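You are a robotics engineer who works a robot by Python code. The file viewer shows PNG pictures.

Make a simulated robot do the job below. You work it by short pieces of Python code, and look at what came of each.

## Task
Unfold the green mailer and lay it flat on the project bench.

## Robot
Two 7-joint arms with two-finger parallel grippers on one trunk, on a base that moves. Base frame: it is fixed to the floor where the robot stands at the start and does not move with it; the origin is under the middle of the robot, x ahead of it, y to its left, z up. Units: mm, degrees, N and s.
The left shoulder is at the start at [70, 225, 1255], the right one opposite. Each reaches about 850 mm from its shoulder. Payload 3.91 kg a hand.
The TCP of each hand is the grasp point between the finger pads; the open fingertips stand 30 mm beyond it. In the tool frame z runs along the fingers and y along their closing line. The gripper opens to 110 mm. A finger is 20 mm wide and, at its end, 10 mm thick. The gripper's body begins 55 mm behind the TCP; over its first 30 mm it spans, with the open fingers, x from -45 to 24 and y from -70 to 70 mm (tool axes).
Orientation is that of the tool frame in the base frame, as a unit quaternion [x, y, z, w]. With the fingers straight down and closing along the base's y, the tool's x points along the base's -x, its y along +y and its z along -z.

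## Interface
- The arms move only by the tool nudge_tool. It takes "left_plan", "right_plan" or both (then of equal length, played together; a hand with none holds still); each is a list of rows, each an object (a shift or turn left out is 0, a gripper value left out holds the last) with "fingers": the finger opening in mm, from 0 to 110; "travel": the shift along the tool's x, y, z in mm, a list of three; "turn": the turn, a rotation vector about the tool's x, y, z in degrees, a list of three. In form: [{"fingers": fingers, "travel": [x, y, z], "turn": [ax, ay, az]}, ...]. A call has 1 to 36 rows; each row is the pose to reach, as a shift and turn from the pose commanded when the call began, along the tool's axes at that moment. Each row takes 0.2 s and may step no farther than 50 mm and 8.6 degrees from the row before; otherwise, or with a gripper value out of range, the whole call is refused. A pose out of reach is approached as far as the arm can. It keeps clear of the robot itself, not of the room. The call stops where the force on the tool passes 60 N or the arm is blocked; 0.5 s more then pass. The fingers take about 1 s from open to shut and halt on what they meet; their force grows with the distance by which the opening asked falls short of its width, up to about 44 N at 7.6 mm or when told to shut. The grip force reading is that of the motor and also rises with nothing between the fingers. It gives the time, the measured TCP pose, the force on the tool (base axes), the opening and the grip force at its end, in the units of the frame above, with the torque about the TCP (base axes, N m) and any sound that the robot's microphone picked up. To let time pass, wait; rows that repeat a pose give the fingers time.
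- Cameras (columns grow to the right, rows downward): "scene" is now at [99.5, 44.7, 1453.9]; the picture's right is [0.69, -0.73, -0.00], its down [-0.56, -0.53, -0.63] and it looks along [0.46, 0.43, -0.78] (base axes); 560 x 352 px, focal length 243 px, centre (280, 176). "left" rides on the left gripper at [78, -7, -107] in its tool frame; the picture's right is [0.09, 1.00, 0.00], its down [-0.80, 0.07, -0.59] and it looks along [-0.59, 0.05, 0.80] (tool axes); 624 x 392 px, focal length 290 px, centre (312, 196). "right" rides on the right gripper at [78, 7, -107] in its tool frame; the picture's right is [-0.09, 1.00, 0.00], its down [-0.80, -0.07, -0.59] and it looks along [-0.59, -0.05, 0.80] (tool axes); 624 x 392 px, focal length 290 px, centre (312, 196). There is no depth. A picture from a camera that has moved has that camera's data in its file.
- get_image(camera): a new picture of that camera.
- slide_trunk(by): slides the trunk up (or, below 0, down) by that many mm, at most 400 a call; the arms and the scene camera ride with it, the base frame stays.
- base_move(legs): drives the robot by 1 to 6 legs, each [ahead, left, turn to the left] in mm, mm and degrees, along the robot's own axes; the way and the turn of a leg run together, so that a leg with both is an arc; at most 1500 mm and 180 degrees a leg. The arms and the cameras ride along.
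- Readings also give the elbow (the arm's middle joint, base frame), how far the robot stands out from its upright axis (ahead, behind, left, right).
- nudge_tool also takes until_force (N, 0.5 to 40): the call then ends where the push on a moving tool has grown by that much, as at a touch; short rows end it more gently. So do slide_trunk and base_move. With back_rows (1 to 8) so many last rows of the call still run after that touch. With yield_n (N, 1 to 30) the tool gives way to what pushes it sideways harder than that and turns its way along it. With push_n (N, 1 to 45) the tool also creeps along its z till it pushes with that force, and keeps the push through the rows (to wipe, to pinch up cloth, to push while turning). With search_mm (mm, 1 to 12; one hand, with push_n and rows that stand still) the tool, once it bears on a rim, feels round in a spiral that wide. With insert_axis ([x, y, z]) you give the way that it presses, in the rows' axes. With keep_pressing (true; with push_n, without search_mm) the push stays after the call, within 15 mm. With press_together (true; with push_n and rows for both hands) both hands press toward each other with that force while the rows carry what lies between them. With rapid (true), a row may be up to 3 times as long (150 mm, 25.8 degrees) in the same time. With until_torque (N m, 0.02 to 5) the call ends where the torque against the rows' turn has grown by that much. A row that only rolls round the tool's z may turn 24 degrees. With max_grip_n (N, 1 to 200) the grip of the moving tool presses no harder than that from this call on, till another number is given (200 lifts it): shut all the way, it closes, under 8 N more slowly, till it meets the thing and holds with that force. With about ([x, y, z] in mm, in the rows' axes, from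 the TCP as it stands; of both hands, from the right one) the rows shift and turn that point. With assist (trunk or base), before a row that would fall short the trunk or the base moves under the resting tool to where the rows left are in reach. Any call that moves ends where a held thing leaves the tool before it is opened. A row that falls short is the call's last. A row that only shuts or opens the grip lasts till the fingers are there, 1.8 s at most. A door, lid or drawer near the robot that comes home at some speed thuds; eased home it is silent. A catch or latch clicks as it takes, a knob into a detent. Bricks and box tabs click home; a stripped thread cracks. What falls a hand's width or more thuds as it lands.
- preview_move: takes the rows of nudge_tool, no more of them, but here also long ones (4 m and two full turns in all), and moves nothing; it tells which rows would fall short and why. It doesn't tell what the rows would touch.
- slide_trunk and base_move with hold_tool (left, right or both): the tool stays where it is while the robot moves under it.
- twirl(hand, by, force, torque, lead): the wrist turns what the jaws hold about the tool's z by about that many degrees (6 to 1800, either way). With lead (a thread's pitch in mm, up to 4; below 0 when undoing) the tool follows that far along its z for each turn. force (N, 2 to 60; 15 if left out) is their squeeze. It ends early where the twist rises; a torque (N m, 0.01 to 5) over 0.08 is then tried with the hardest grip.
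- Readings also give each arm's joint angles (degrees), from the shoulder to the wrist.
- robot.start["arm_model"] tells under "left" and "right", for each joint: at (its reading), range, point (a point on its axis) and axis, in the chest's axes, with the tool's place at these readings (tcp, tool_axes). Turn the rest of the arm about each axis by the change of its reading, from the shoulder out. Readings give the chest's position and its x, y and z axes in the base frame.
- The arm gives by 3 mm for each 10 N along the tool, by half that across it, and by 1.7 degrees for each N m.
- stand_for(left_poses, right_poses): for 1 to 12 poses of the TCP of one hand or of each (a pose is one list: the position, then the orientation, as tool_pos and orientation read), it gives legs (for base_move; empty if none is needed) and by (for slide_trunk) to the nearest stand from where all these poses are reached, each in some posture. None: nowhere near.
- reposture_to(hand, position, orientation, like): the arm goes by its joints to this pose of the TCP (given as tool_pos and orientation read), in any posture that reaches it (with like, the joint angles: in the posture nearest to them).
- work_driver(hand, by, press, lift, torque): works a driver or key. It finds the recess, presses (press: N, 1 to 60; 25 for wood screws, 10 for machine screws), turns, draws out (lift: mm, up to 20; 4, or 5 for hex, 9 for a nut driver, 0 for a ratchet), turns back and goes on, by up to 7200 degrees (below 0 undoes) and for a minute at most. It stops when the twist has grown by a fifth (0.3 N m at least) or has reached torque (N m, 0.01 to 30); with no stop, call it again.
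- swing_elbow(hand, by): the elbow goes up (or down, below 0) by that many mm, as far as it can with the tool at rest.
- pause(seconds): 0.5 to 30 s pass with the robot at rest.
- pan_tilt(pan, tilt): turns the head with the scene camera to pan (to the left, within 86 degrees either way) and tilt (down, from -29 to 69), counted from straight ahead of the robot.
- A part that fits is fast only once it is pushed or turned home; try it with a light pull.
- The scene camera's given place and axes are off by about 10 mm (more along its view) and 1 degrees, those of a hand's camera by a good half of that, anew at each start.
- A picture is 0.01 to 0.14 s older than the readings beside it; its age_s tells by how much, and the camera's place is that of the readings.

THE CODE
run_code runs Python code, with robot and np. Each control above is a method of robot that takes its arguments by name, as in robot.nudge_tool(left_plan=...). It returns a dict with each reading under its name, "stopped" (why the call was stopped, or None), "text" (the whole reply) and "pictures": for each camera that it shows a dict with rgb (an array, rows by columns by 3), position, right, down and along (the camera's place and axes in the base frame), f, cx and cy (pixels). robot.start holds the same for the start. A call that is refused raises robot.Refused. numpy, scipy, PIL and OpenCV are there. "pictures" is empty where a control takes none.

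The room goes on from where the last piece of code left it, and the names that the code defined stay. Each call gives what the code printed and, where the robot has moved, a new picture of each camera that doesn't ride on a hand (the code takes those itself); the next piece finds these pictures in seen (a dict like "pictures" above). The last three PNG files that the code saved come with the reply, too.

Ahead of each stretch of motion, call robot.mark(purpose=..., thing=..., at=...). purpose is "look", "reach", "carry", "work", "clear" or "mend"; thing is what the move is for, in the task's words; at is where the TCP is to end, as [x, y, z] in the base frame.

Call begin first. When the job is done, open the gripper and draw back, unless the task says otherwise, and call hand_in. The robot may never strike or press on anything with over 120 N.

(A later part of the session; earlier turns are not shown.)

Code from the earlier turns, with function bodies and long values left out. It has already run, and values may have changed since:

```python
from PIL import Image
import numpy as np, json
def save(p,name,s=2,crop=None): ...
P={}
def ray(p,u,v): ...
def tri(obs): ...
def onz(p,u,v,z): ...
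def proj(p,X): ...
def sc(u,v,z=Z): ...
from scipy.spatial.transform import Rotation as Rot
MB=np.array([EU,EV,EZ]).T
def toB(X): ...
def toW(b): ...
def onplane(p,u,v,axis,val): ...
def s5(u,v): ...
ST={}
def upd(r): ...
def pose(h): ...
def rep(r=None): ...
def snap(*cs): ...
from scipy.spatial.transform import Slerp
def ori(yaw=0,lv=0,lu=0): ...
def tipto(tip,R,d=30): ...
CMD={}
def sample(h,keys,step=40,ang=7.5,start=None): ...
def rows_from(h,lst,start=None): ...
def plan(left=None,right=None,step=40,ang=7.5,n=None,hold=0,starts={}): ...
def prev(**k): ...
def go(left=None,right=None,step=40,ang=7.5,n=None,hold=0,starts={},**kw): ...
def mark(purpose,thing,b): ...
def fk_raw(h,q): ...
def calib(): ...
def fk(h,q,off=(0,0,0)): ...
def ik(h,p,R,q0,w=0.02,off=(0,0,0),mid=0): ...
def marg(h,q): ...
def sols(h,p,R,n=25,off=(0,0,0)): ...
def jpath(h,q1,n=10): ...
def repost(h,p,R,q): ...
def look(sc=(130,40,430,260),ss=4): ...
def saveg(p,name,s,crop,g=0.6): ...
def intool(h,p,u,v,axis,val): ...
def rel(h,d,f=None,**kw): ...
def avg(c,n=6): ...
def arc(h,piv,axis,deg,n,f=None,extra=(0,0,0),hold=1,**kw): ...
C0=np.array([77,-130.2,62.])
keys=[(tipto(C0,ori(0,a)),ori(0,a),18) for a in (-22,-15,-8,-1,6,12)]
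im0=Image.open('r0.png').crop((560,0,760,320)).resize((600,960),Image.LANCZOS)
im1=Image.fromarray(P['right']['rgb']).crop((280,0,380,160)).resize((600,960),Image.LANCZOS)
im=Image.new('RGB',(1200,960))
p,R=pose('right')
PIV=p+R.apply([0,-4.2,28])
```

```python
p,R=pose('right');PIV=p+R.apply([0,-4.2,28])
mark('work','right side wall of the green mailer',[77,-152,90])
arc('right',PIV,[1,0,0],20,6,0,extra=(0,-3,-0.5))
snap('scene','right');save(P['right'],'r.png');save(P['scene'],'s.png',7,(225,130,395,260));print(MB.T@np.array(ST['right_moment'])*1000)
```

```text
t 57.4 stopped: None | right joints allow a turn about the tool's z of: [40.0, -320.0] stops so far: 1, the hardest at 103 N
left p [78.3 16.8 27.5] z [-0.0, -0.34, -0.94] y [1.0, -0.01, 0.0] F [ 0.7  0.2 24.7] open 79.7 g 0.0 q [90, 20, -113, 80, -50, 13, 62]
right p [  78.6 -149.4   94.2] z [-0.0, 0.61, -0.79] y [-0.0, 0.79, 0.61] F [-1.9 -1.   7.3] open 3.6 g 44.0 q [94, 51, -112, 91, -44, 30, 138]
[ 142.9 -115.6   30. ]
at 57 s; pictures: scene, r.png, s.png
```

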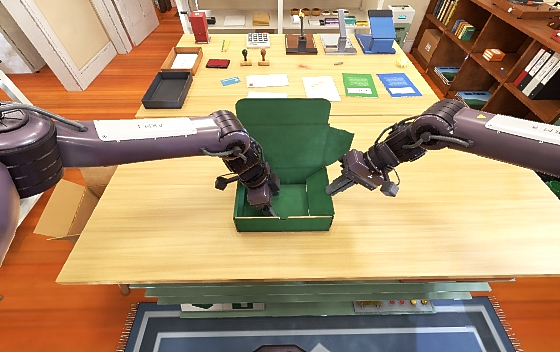

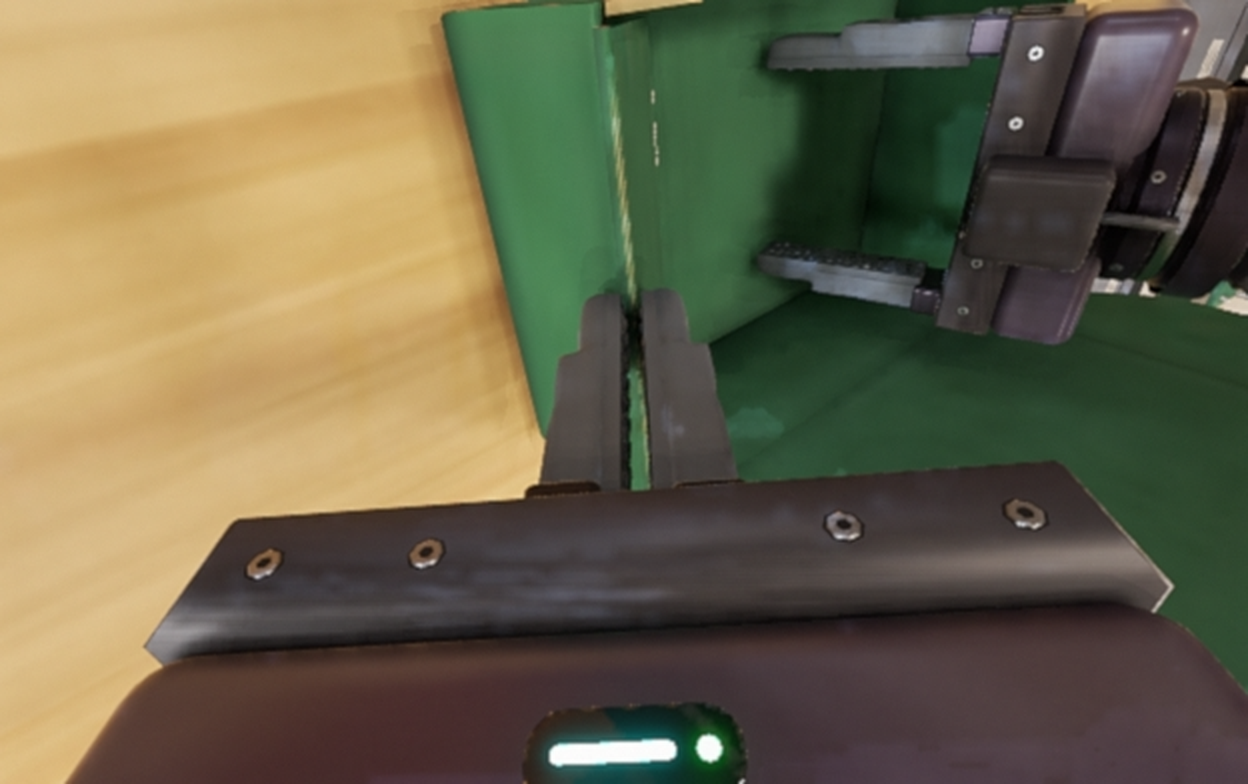

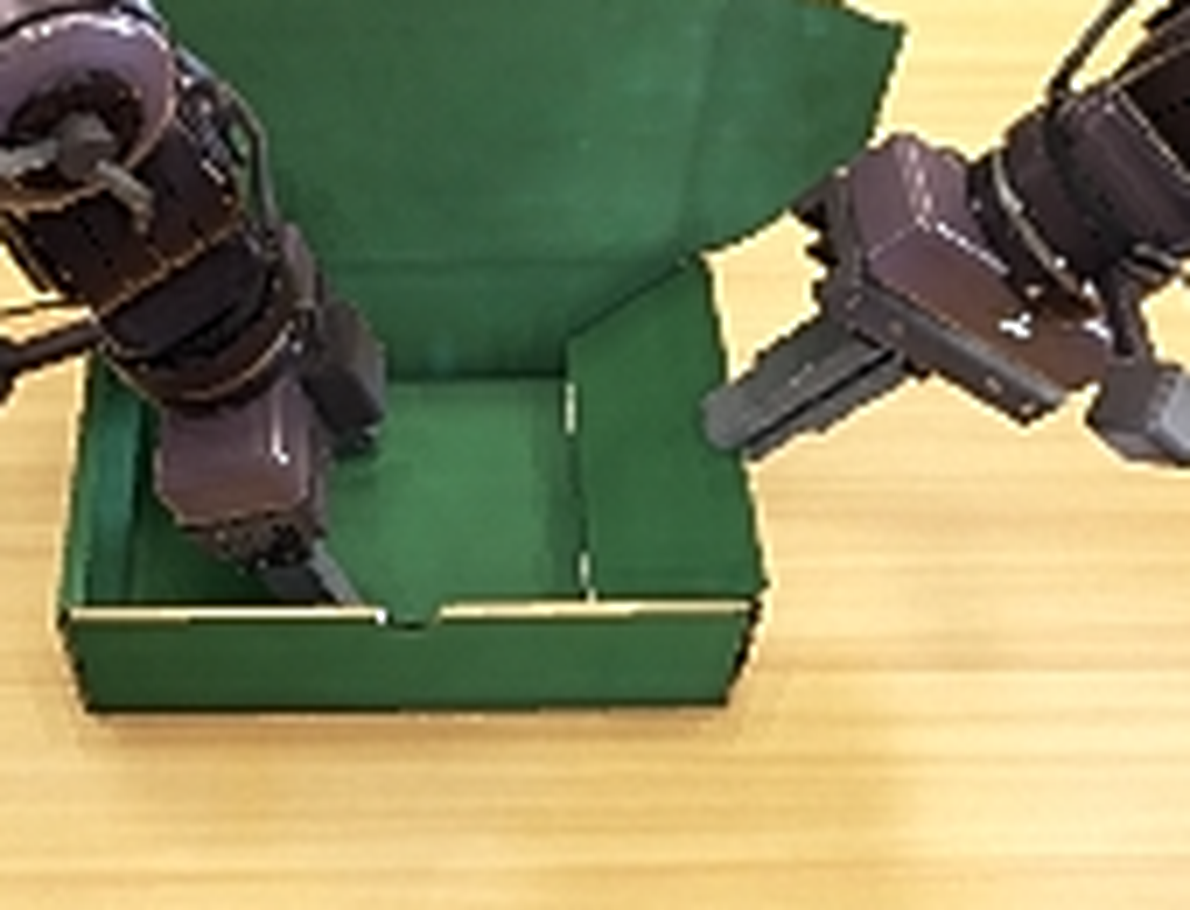

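```python
p,R=pose('right');PIV=p+R.apply([0,0,28])
mark('work','right side wall of the green mailer',[78,-163,85])
arc('right',PIV,[1,0,0],28,7,0,extra=(0,-4,2))
snap('scene','right');save(P['right'],'r.png');save(P['scene'],'s.png',7,(225,130,395,260));print(MB.T@np.array(ST['right_moment'])*1000)
```

```text
t 59.0 stopped: None | right joints allow a turn about the tool's z of: [70.0, -340.0] stops so far: 1, the hardest at 103 N
left p [78.3 16.7 27.5] z [-0.0, -0.34, -0.94] y [1.0, -0.01, 0.0] F [-0.8  0.4 24.5] open 79.7 g 0.1 q [90, 20, -113, 80, -50, 13, 63]
right p [  77.2 -162.9   83.8] z [-0.0, 0.91, -0.41] y [-0.0, 0.41, 0.91] F [-0.3  1.2  2.4] open 2.9 g 44.0 q [76, 56, -103, 82, -24, 52, 134]
[ 37.1 124.6 190. ]
at 59 s; pictures: scene, r.png, s.png
```

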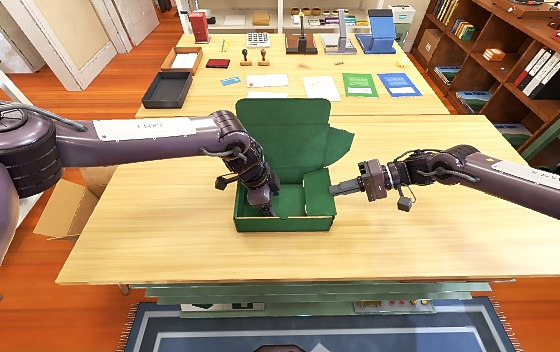

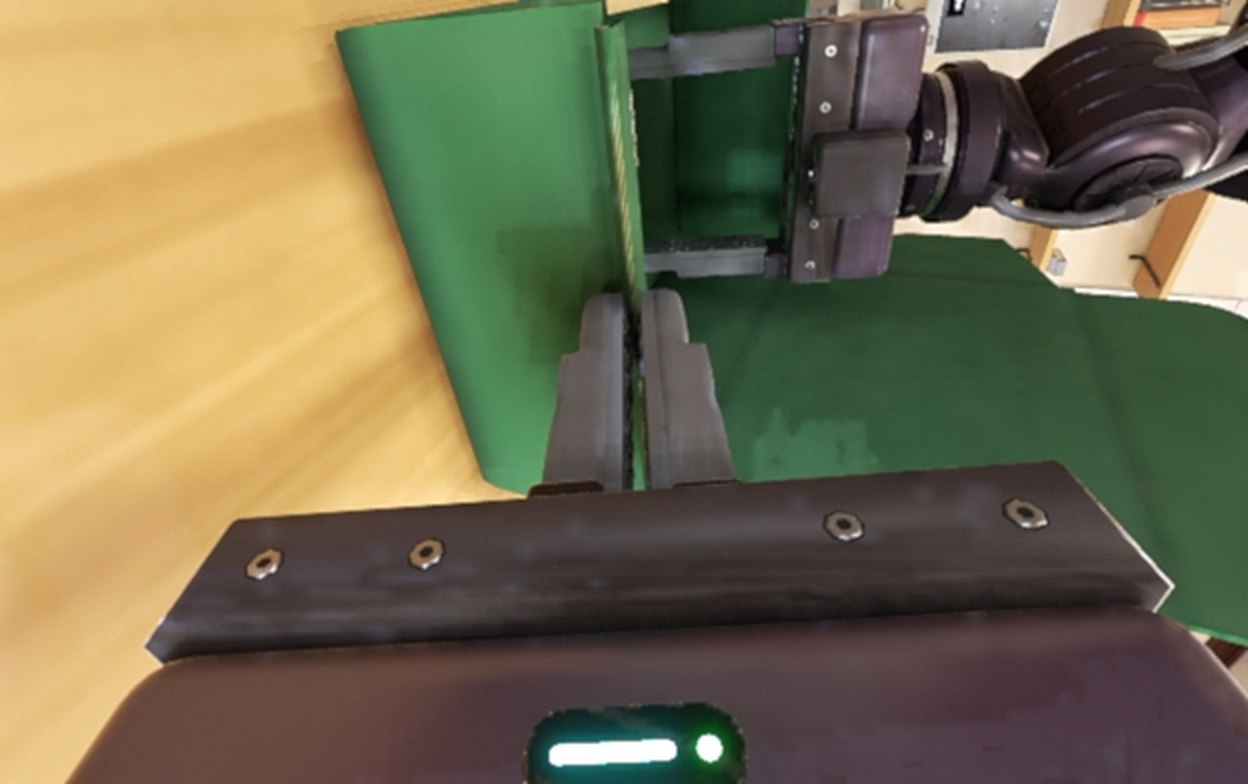

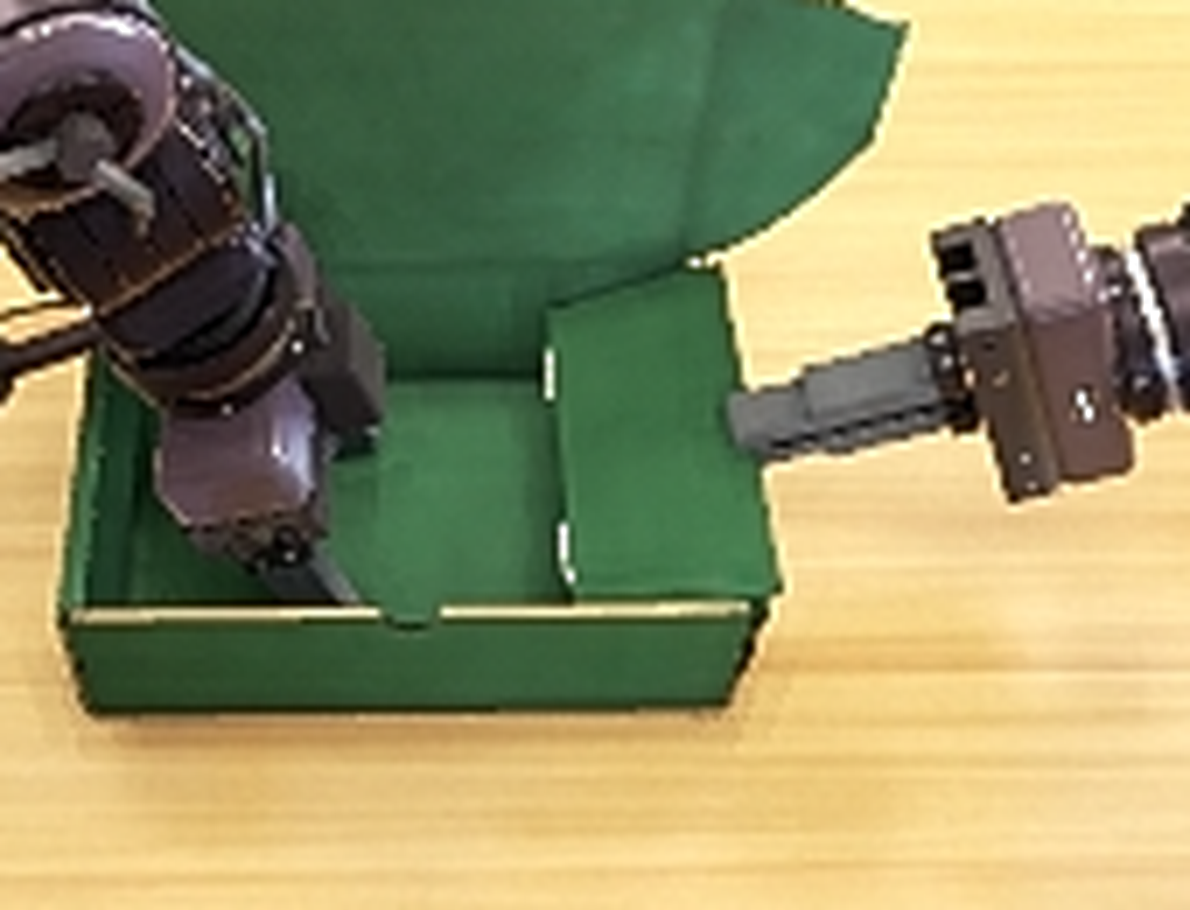

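```python
p,R=pose('right');PIV=p+R.apply([0,0,28])
mark('work','right side wall of the green mailer',[77,-168,76])
arc('right',PIV,[1,0,0],19,5,0,extra=(0,-3,2),hold=0)
snap('scene');save(P['scene'],'s0.png',7,(225,130,395,260))
p,R=pose('right')
mark('clear','right side wall of the green mailer',p+[0,-22,6])
CMD['rightf']=26
go(right=[(p+[0,-1,0],R,26)],n=2,hold=1)
go(right=[(p+[0,-22,8],R,26)],n=2)
snap('scene','right');save(P['right'],'r.png');save(P['scene'],'s.png',7,(225,130,395,260))
```

```text
t 60.5 stopped: None | right joints allow a turn about the tool's z of: [80.0, -360.0] stops so far: 1, the hardest at 103 N
left p [78.3 16.7 27.5] z [-0.0, -0.33, -0.94] y [1.0, -0.01, 0.0] F [-1.2  0.2 25. ] open 79.7 g 0.0 q [90, 20, -113, 80, -50, 13, 63]
right p [  77.9 -170.7   72.7] z [-0.0, 0.99, -0.1] y [0.0, 0.1, 0.99] F [ 2.1 -1.9 -1.6] open 2.7 g 43.9 q [59, 53, -92, 71, -11, 68, 137]
t 61.6 stopped: None | right joints allow a turn about the tool's z of: [80.0, -360.0] stops so far: 1, the hardest at 103 N
left p [78.2 16.7 27.5] z [-0.0, -0.33, -0.94] y [1.0, -0.01, 0.0] F [-1.9  1.  25.5] open 79.7 g 0.0 q [90, 20, -113, 80, -50, 13, 63]
right p [  78.1 -170.4   74.2] z [0.01, 0.99, -0.1] y [0.0, 0.1, 0.99] F [ 1.3 -0.7 -0.5] open 25.8 g 0.4 q [58, 53, -91, 72, -11, 68, 137]
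t 63.0 stopped: None | right joints allow a turn about the tool's z of: [90.0, -360.0] stops so far: 1, the hardest at 103 N
left p [78.2 16.7 27.5] z [-0.0, -0.33, -0.94] y [1.0, -0.01, -0.0] F [-0.9  0.7 25.6] open 79.7 g 0.1 q [90, 20, -113, 80, -50, 13, 63]
right p [  77.4 -191.5   81.3] z [-0.0, 0.99, -0.1] y [-0.0, 0.1, 0.99] F [0.2 0.1 0.6] open 25.8 g 0.1 q [60, 55, -92, 70, -12, 71, 136]
at 63 s; pictures: scene, s0.png, r.png, s.png
```

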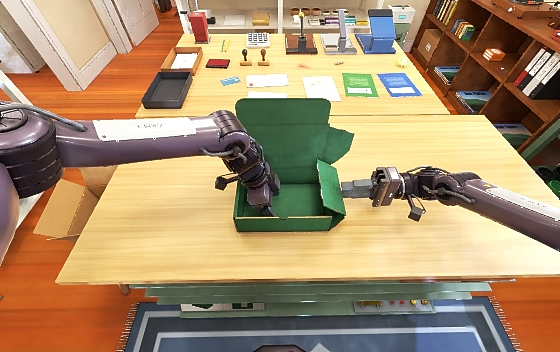

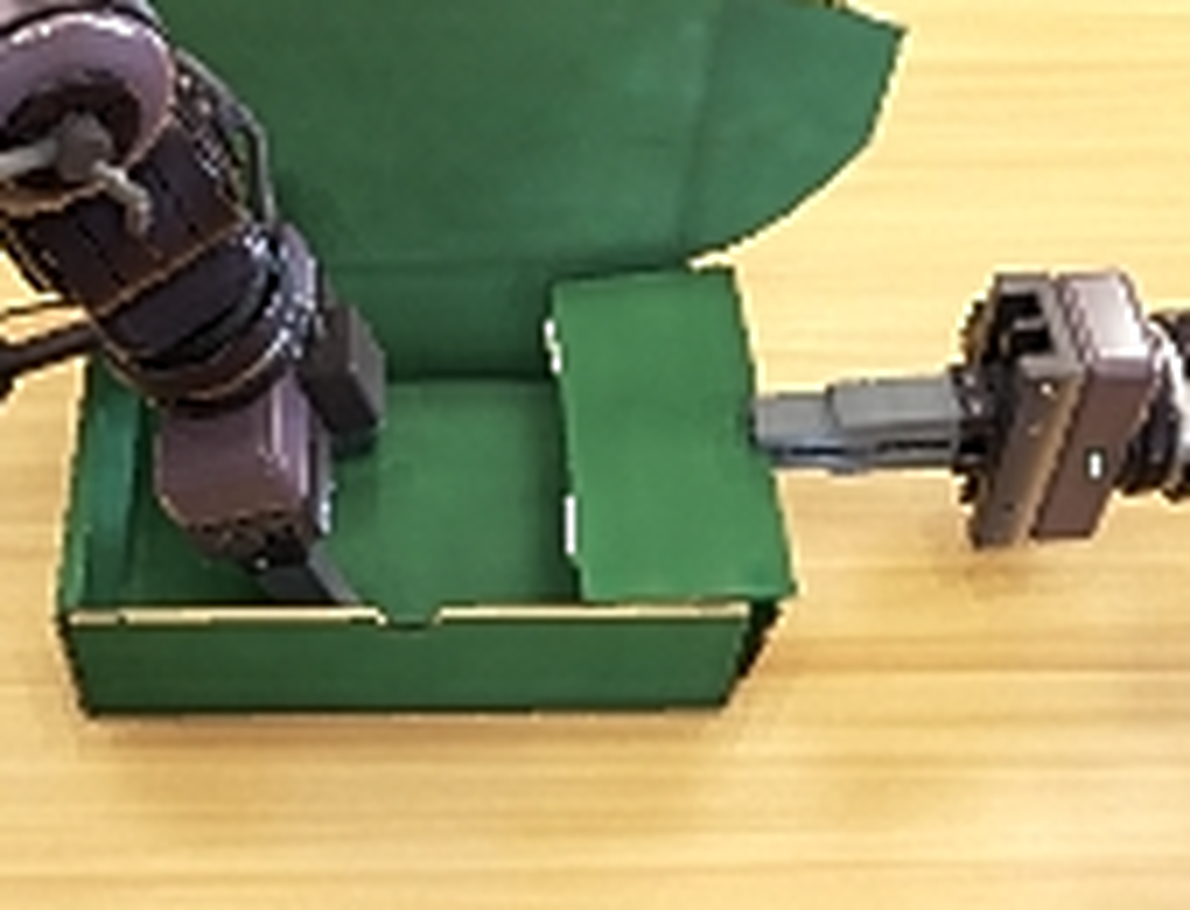

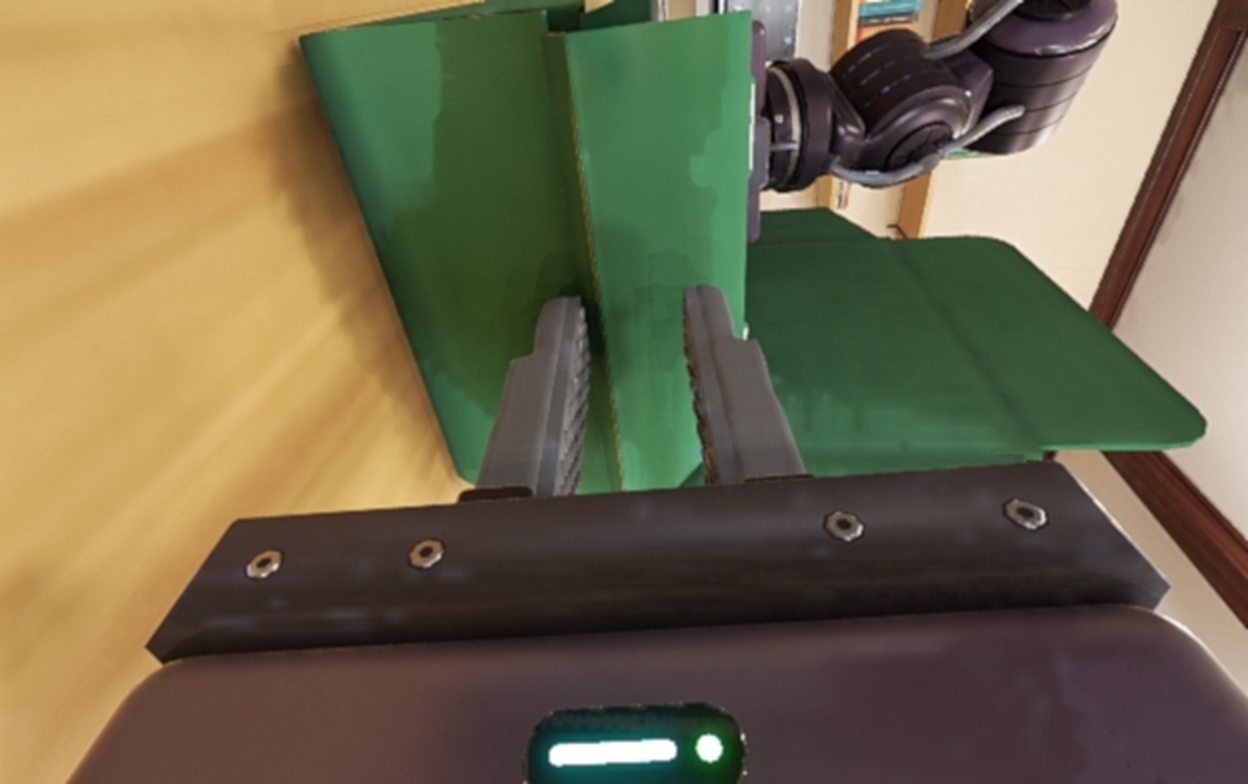

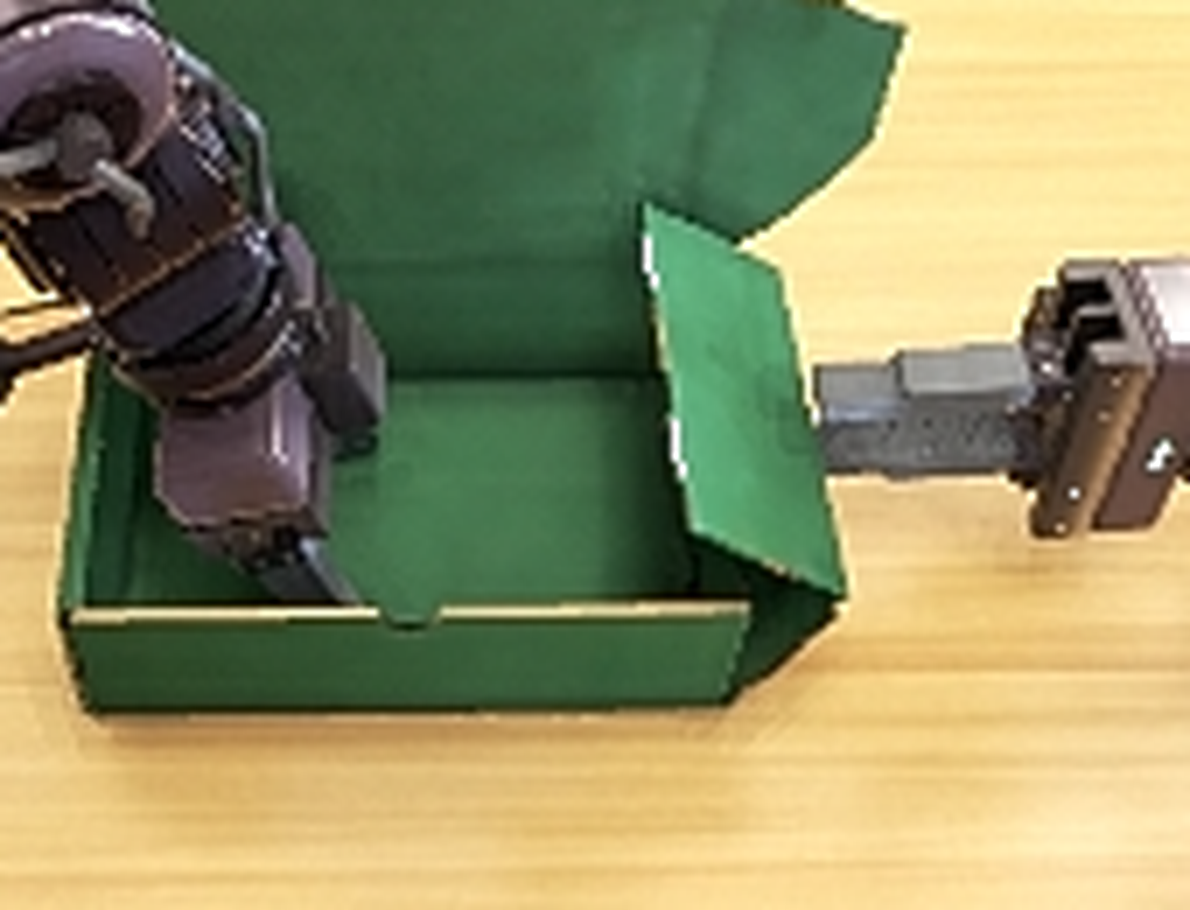

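```python
S,R_=P['scene'],P['right']
def s7(u,v,c=(225,130)): return c[0]+u/7,c[1]+v/7
for n,a,b in [('hinge2 front',(843,592),(567,33)),('edge front',(690,528),(751,12)),('base hinge front',(735,700),(301,38)),('front wall top R',(750,606),(585,3))]:
    x,e=tri([(S,*s7(*a)),(R_,b[0]/2,b[1]/2)]);print(n,toB(x),e,'scene only',onplane(S,*s7(*a),0,6))
print('edge back',onplane(S,*s7(645,203),0,154),'h2 back',onplane(S,*s7(778,272),0,154))
print('dust tip',onplane(S,*s7(905,25),0,165),onplane(S,*s7(873,140),0,160))
RR=ori(90,-12)
q=np.array(ST['right_joint angles']);calib()
for tip,R in [([74,-75,150],ori(90,-15)),([74,-80,85],ori(90,-15)),([74,-180,60],ori(90,-15)),([74,-260,0],ori(90,-15))]:
    q,e=ik('right',tipto(tip,R),R,q,0.02,mid=2);print(tip,q,round(e,1))
```

```text
hinge2 front [   8.1 -161.6   69.8] [3.3, 3.3] scene only [   6.  -162.1   66.9]
edge front [  10.5 -102.9  110. ] [4.8, 4.8] scene only [   6.  -102.3  108.1]
base hinge front [   5.4 -133.9   -5. ] [3.9, 3.9] scene only [   6.  -136.5  -14.4]
front wall top R [   4.1 -128.3   68.4] [4.1, 4.1] scene only [   6.  -130.7   57.1]
edge back [ 154.  -101.   111.3] h2 back [ 154.  -160.    70.8]
dust tip [ 165.  -185.8  191.6] [ 160.  -184.8  139.5]
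[74, -75, 150] [ 114.4   29.5 -117.5   93.8  -58.9   26.4   68.1] 0.0
[74, -80, 85] [ 103.7   30.7 -114.7   91.6  -58.4   18.3   63.9] 0.0
[74, -180, 60] [ 100.1   44.2 -114.3   91.8  -61.2   16.7   49.6] 0.0
[74, -260, 0] [  90.3   51.1 -111.7   84.1  -60.2   14.8   34.9] 0.0
at 63 s; pictures: none, as the robot has not moved
```

```python
def mid(Ra,Rb,t): return Slerp([0,1],Rot.concatenate([Ra,Rb]))(t)
def K(tip,R,f=None): return (tipto(tip,R),R,f)
p,R=pose('right');RR=ori(90,-12)
keys=[K([76,-182,112],mid(R,RR,.25),35),K([74,-150,146],mid(R,RR,.65),60),K([74,-95,146],mid(R,RR,.95),80),K([74,-76,125],RR,80),K([74,-76,86],RR,80)]
prev(right=keys)
mark('reach','inner right wall of the green mailer',keys[-1][0])
go(right=keys,step=30,ang=7)
snap('scene','right');save(P['right'],'r.png');save(P['scene'],'s.png',7,(225,130,395,260))
```

```text
every row is in reach
t 68.0 stopped: None | right joints allow a turn about the tool's z of: [110.0, -250.0] stops so far: 1, the hardest at 103 N
left p [78.3 16.8 27.5] z [-0.0, -0.34, -0.94] y [1.0, -0.01, 0.0] F [-0.2 -0.4 25. ] open 79.7 g 0.0 q [90, 20, -113, 80, -50, 13, 63]
right p [ 73.9 -81.9 114.2] z [-0.0, 0.21, -0.98] y [-1.0, -0.0, 0.0] F [ 0.1 -0.1 -0.2] open 79.6 g 0.1 q [112, 24, -127, 93, -50, 23, 71]
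at 68 s; pictures: scene, r.png, s.png
```

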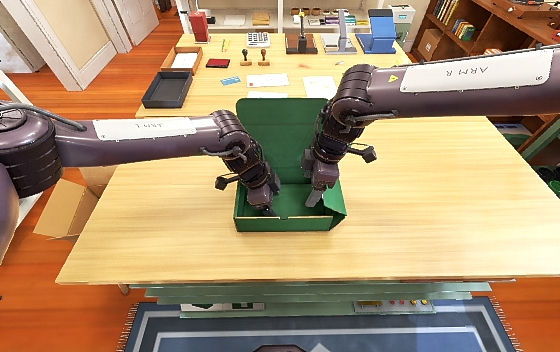

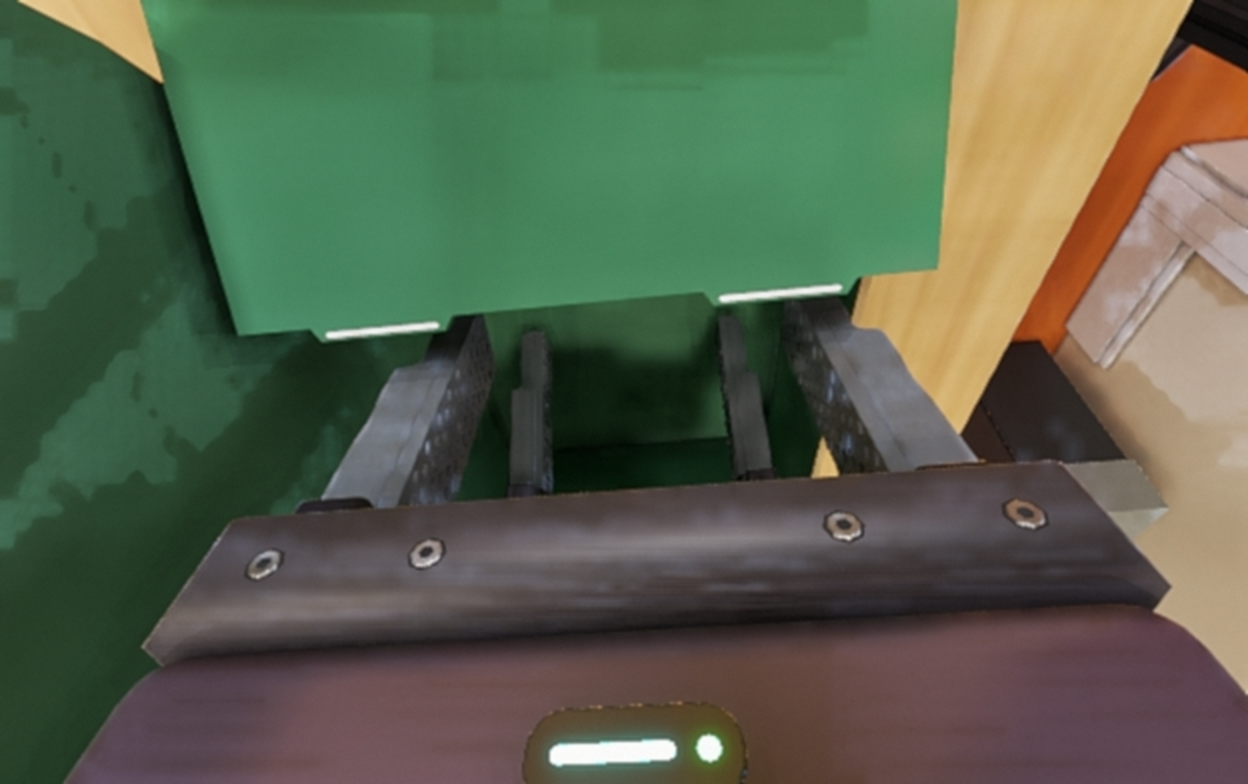

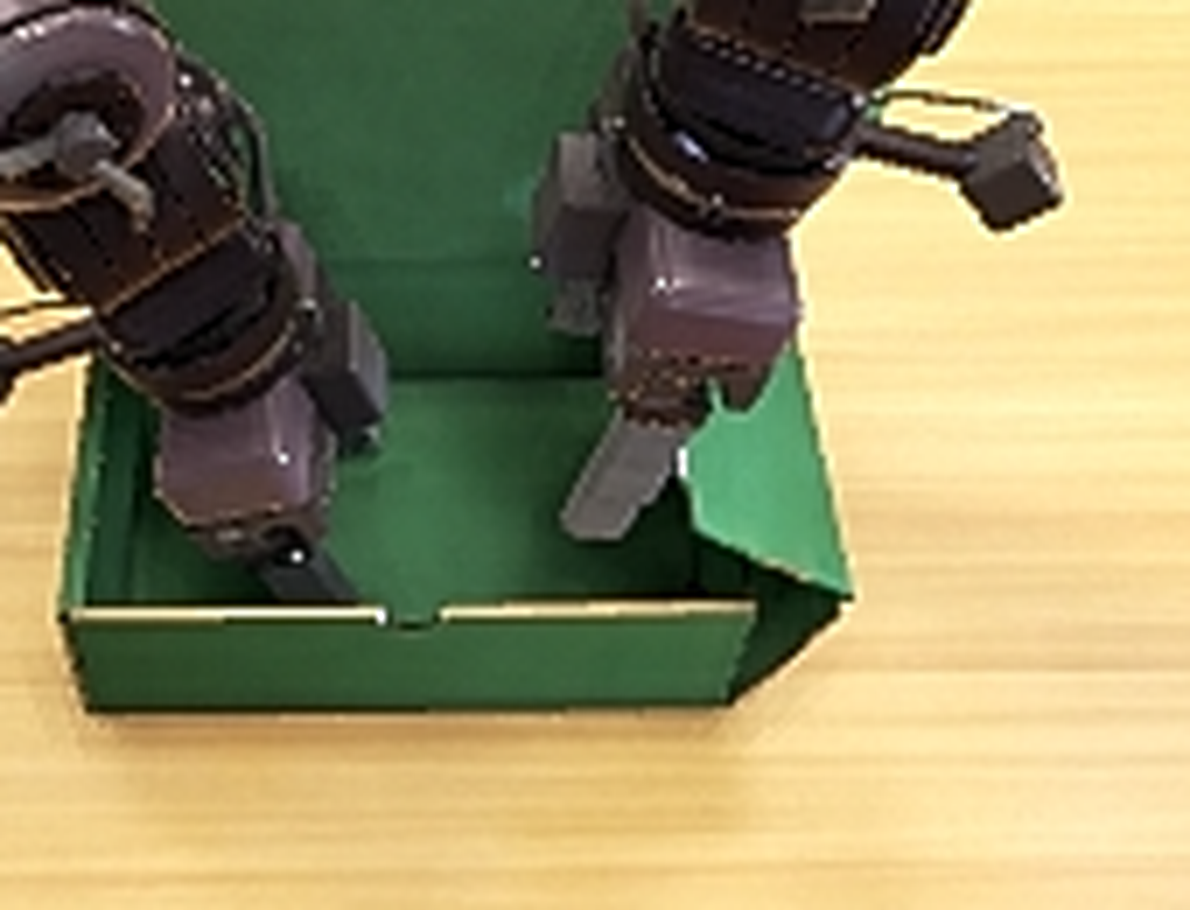

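```python
keys=[K([76,-160,82],RR,80),K([77,-190,55],RR,80),K([78,-228,24],RR,80),K([78,-250,8],RR,80)]
mark('work','right side wall of the green mailer',keys[-1][0])
go(right=keys,step=14)
snap('scene','right');save(P['right'],'r.png');save(P['scene'],'s.png',6,(225,130,425,260))
```

```text
t 72.2 stopped: None | right joints allow a turn about the tool's z of: [140.0, -220.0] stops so far: 1, the hardest at 103 N
left p [78.3 16.7 27.5] z [-0.0, -0.33, -0.94] y [1.0, -0.01, 0.0] F [-1.   0.1 25.4] open 79.7 g 0.1 q [90, 20, -114, 80, -49, 13, 62]
right p [  78.3 -255.7   39.5] z [0.0, 0.21, -0.98] y [-1.0, -0.0, -0.0] F [-0.1 -0.9  0.8] open 79.6 g 0.0 q [100, 46, -125, 87, -55, 17, 42]
at 72 s; pictures: scene, r.png, s.png
```

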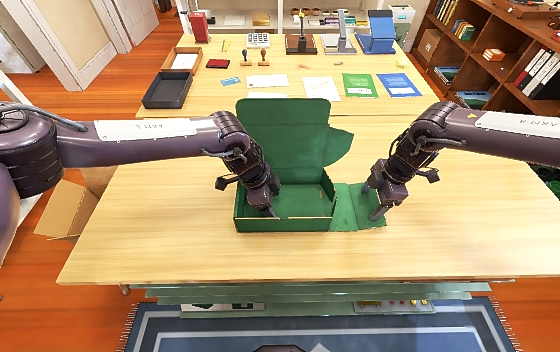

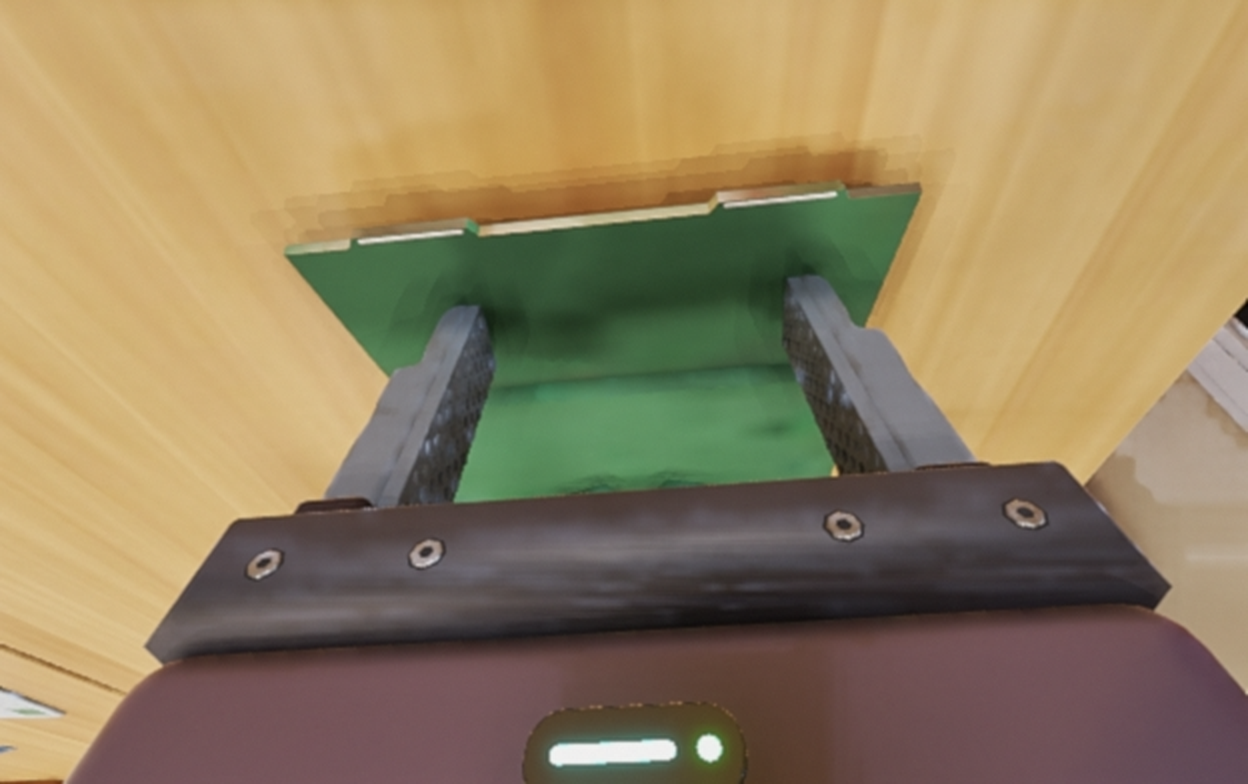

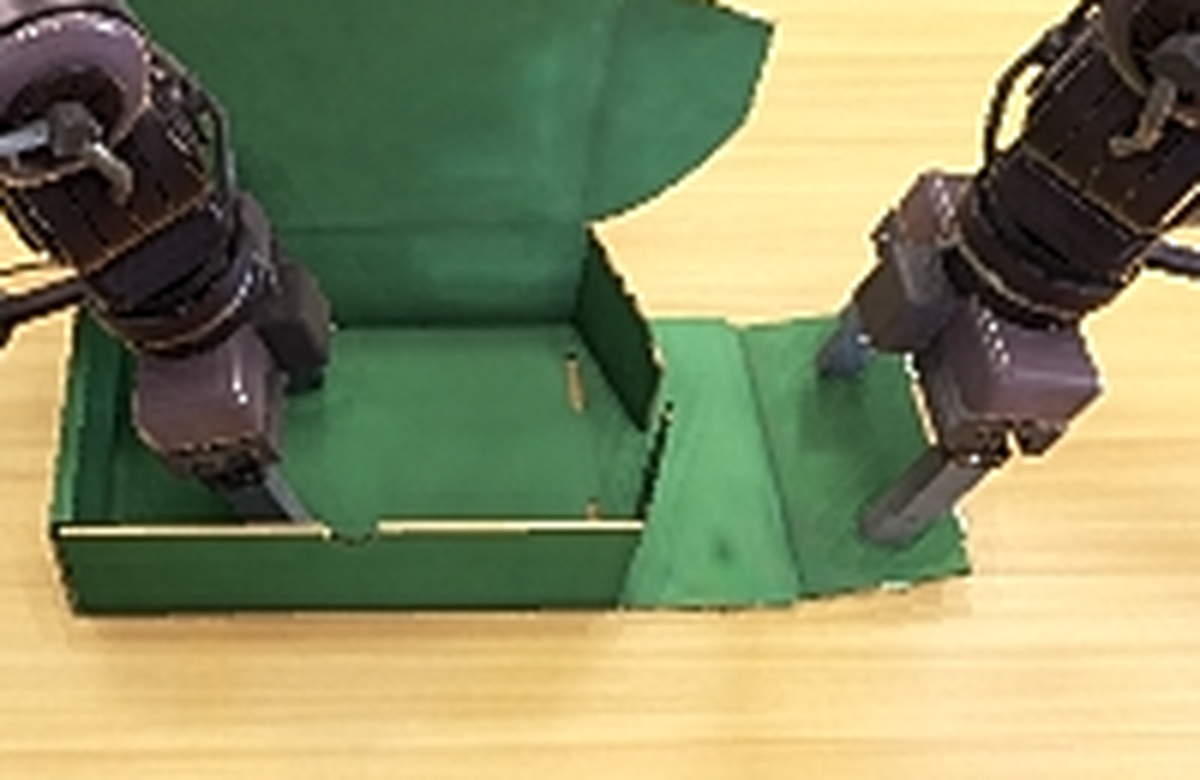

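```python
mark('work','right side wall of the green mailer',[78,-256,26])
rel('right',[0,0,-15],80,n=5,hold=4)
snap('right');save(P['right'],'r0.png')
```

```text
t 74.1 stopped: None | right joints allow a turn about the tool's z of: [140.0, -220.0] stops so far: 1, the hardest at 103 N
left p [78.4 16.8 27.5] z [-0.0, -0.33, -0.94] y [1.0, -0.01, 0.0] F [ 0.2  0.4 25. ] open 79.7 g 0.0 q [90, 20, -114, 80, -49, 13, 62]
right p [  78.7 -256.5   26.3] z [0.0, 0.21, -0.98] y [-1.0, -0.0, -0.0] F [-1.6 -0.6  6.7] open 79.6 g 0.1 q [98, 45, -125, 85, -54, 17, 42]
at 74 s; pictures: scene, r0.png
```

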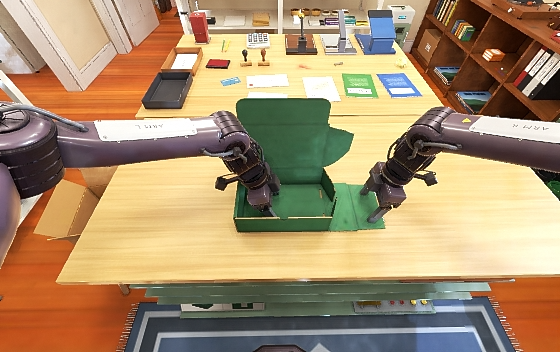

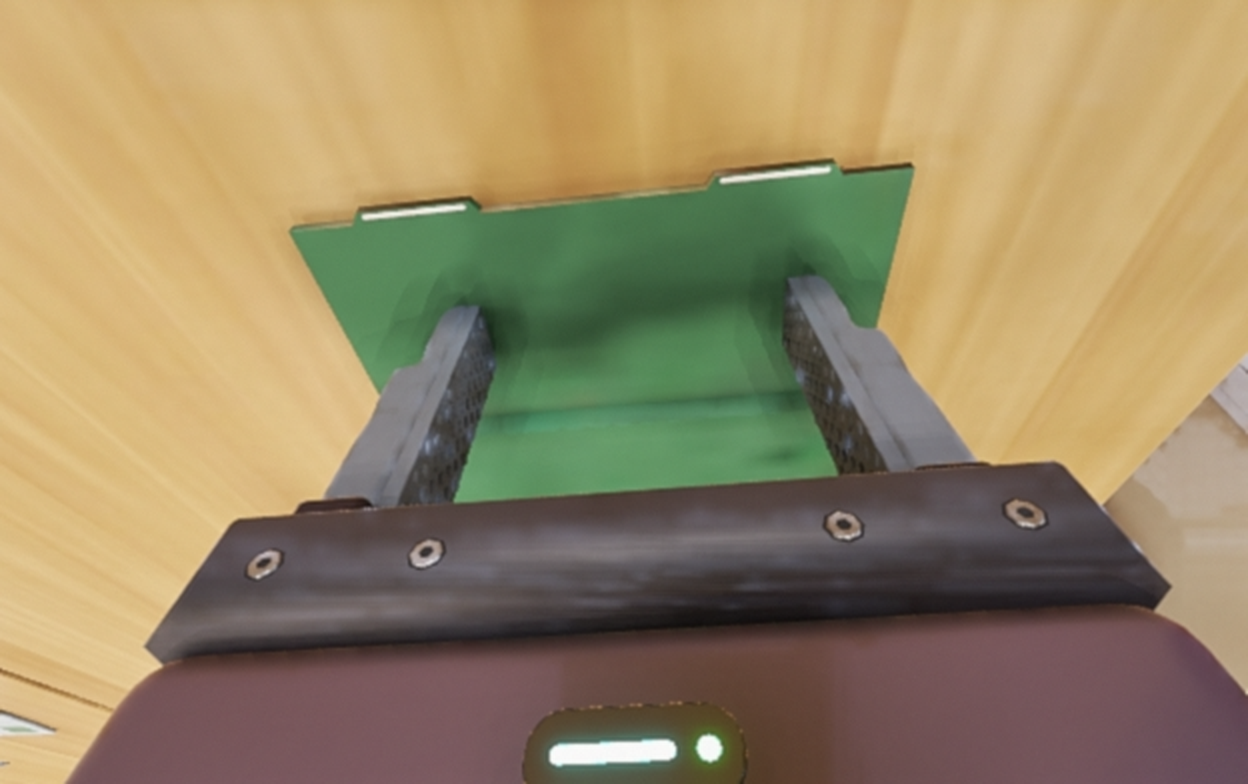

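```python
keys=[K([78,-250,45],RR,80),K([77,-225,95],RR,80)]
mark('clear','right side wall of the green mailer',keys[-1][0])
go(right=keys,step=20)
snap('scene','right');save(P['right'],'r.png');save(P['scene'],'s.png',6,(225,130,425,260))
```

```text
t 75.9 stopped: None | right joints allow a turn about the tool's z of: [130.0, -230.0] stops so far: 1, the hardest at 103 N
left p [78.3 16.7 27.5] z [-0.0, -0.33, -0.94] y [1.0, -0.01, 0.0] F [-1.5  0.5 26.3] open 79.8 g 0.0 q [90, 20, -114, 80, -49, 13, 62]
right p [  75.  -231.1  122.4] z [0.0, 0.21, -0.98] y [-1.0, 0.0, -0.0] F [ 0.1 -0.2 -0.7] open 79.6 g 0.1 q [108, 47, -119, 93, -65, 20, 46]
at 76 s; pictures: scene, r.png, s.png
```

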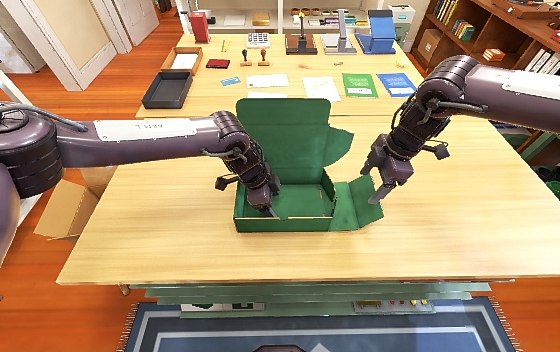

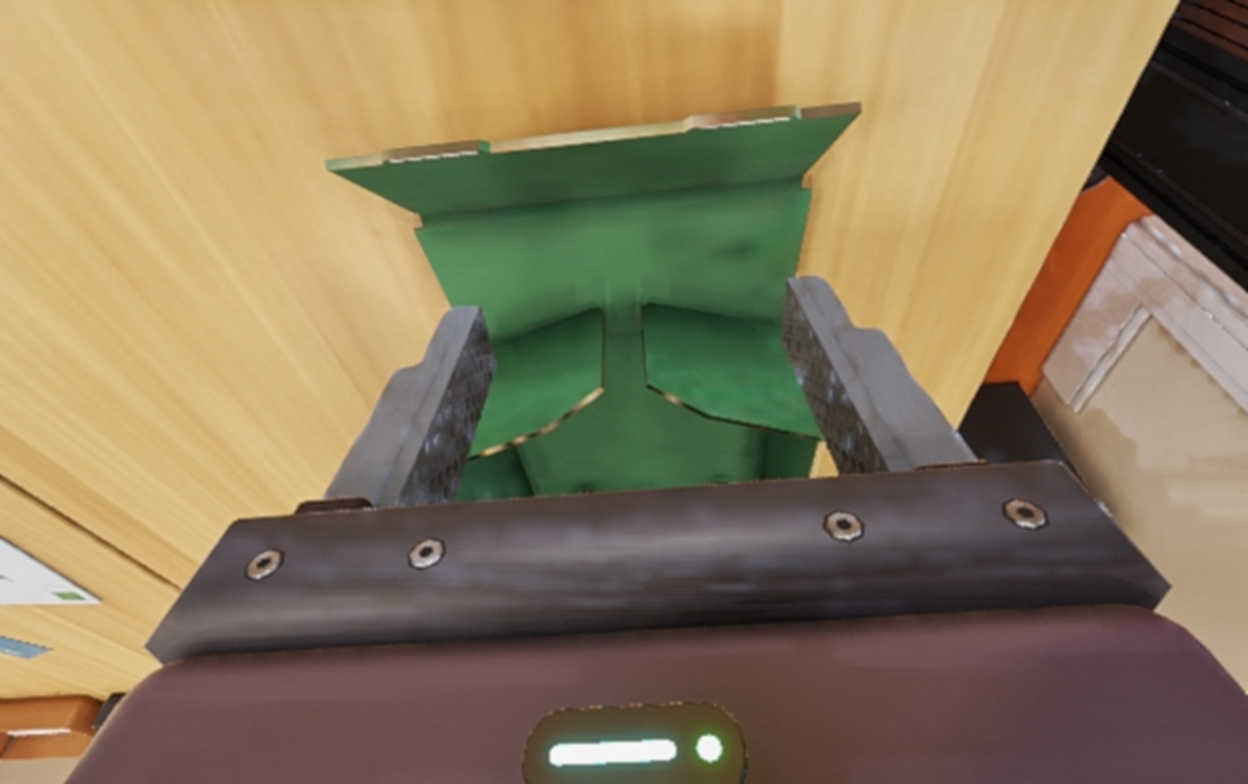

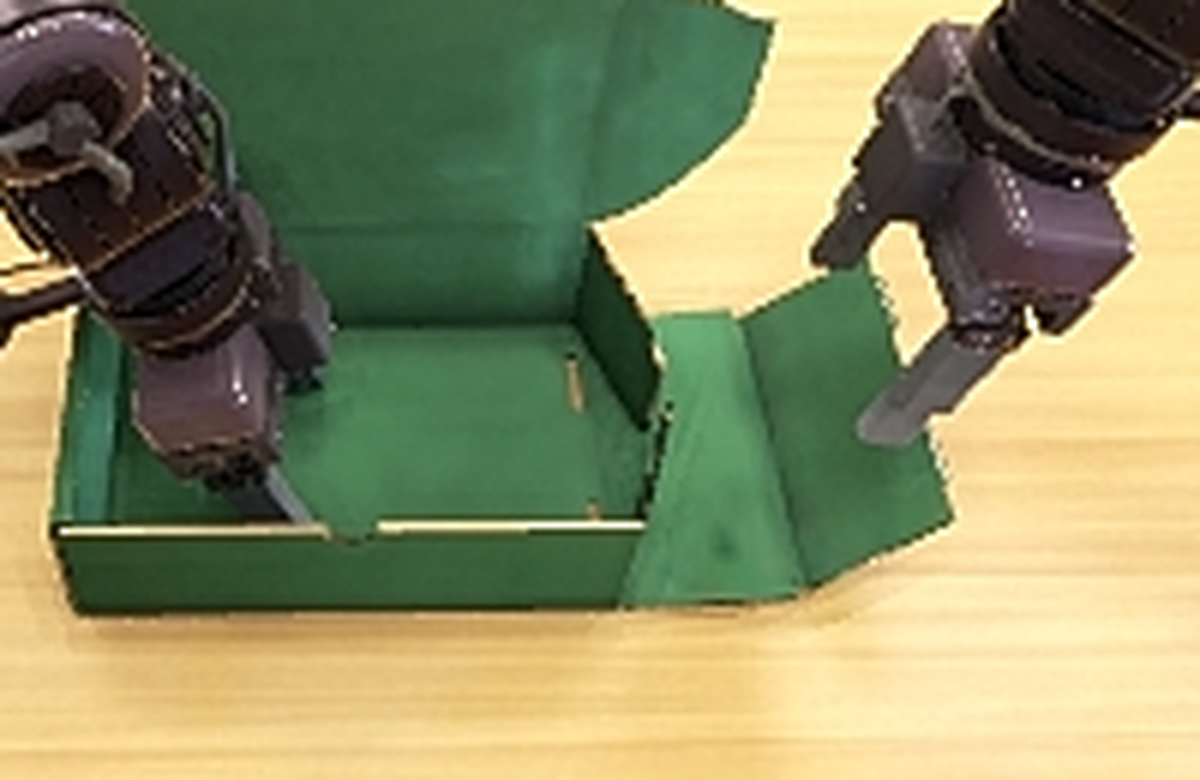

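```python
S,R_=P['scene'],P['right']
def s6(u,v,c=(225,130)): return c[0]+u/6,c[1]+v/6
for n,a,b in [('edge front',(953,520),(860,108)),('edge back',(866,262),(328,166)),('hinge2 front',(812,588),(803,178)),('hinge1 front',(800,597),(810,189)),('hinge1 back',(730,312),(416,229)),('ear back top',(662,362),(604,388)),('ear back foot',(645,428),(602,310))]:
    x,e=tri([(S,*s6(*a)),(R_,b[0]/2,b[1]/2)]);print(n,toB(x),e)
A=avg('right',3)
rep(robot.pause(seconds=10))
B=avg('right',3)
im=Image.new('RGB',(1200,900));
im.paste(Image.fromarray(A['rgb']).crop((150,40,450,150)).resize((1200,440),Image.LANCZOS),(0,0));im.paste(Image.fromarray(B['rgb']).crop((150,40,450,150)).resize((1200,440),Image.LANCZOS),(0,450));im.save('c.png')
def edge_y(p,x):
    g=p['rgb'][30:110,x-2:x+3,0].astype(float).mean(1);i=np.argmin(np.diff(g));return 30+i
print([(edge_y(A,x),edge_y(B,x)) for x in(180,260,300,330,415)])
```

```text
edge front [   9.1 -261.3   54.5] [1.0, 1.0]
edge back [ 154.5 -259.1   53.8] [2.2, 2.2]
hinge2 front [   5.4 -213.8    2.5] [1.7, 1.7]
hinge1 front [   1.7 -208.1    1.2] [1.7, 1.7]
hinge1 back [ 161.8 -205.4    2.8] [0.4, 0.4]
ear back top [  91.5 -152.6   51.3] [1.6, 1.6]
ear back foot [  91.5 -152.6   -0. ] [0.1, 0.1]
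t 85.9 stopped: None | stops so far: 1, the hardest at 103 N
left p [78.3 16.7 27.5] z [-0.0, -0.33, -0.94] y [1.0, -0.01, 0.0] F [-0.3  0.6 25.8] open 79.8 g 0.2 q [90, 20, -114, 80, -49, 13, 62]
right p [  74.9 -231.1  122. ] z [0.0, 0.21, -0.98] y [-1.0, 0.0, -0.0] F [ 0.8  0.4 -0.7] open 79.6 g 0.1 q [108, 47, -119, 93, -65, 20, 46]
[(np.int64(83), np.int64(84)), (np.int64(74), np.int64(76)), (np.int64(70), np.int64(72)), (np.int64(66), np.int64(68)), (np.int64(51), np.int64(53))]
at 86 s; pictures: scene, c.png
```

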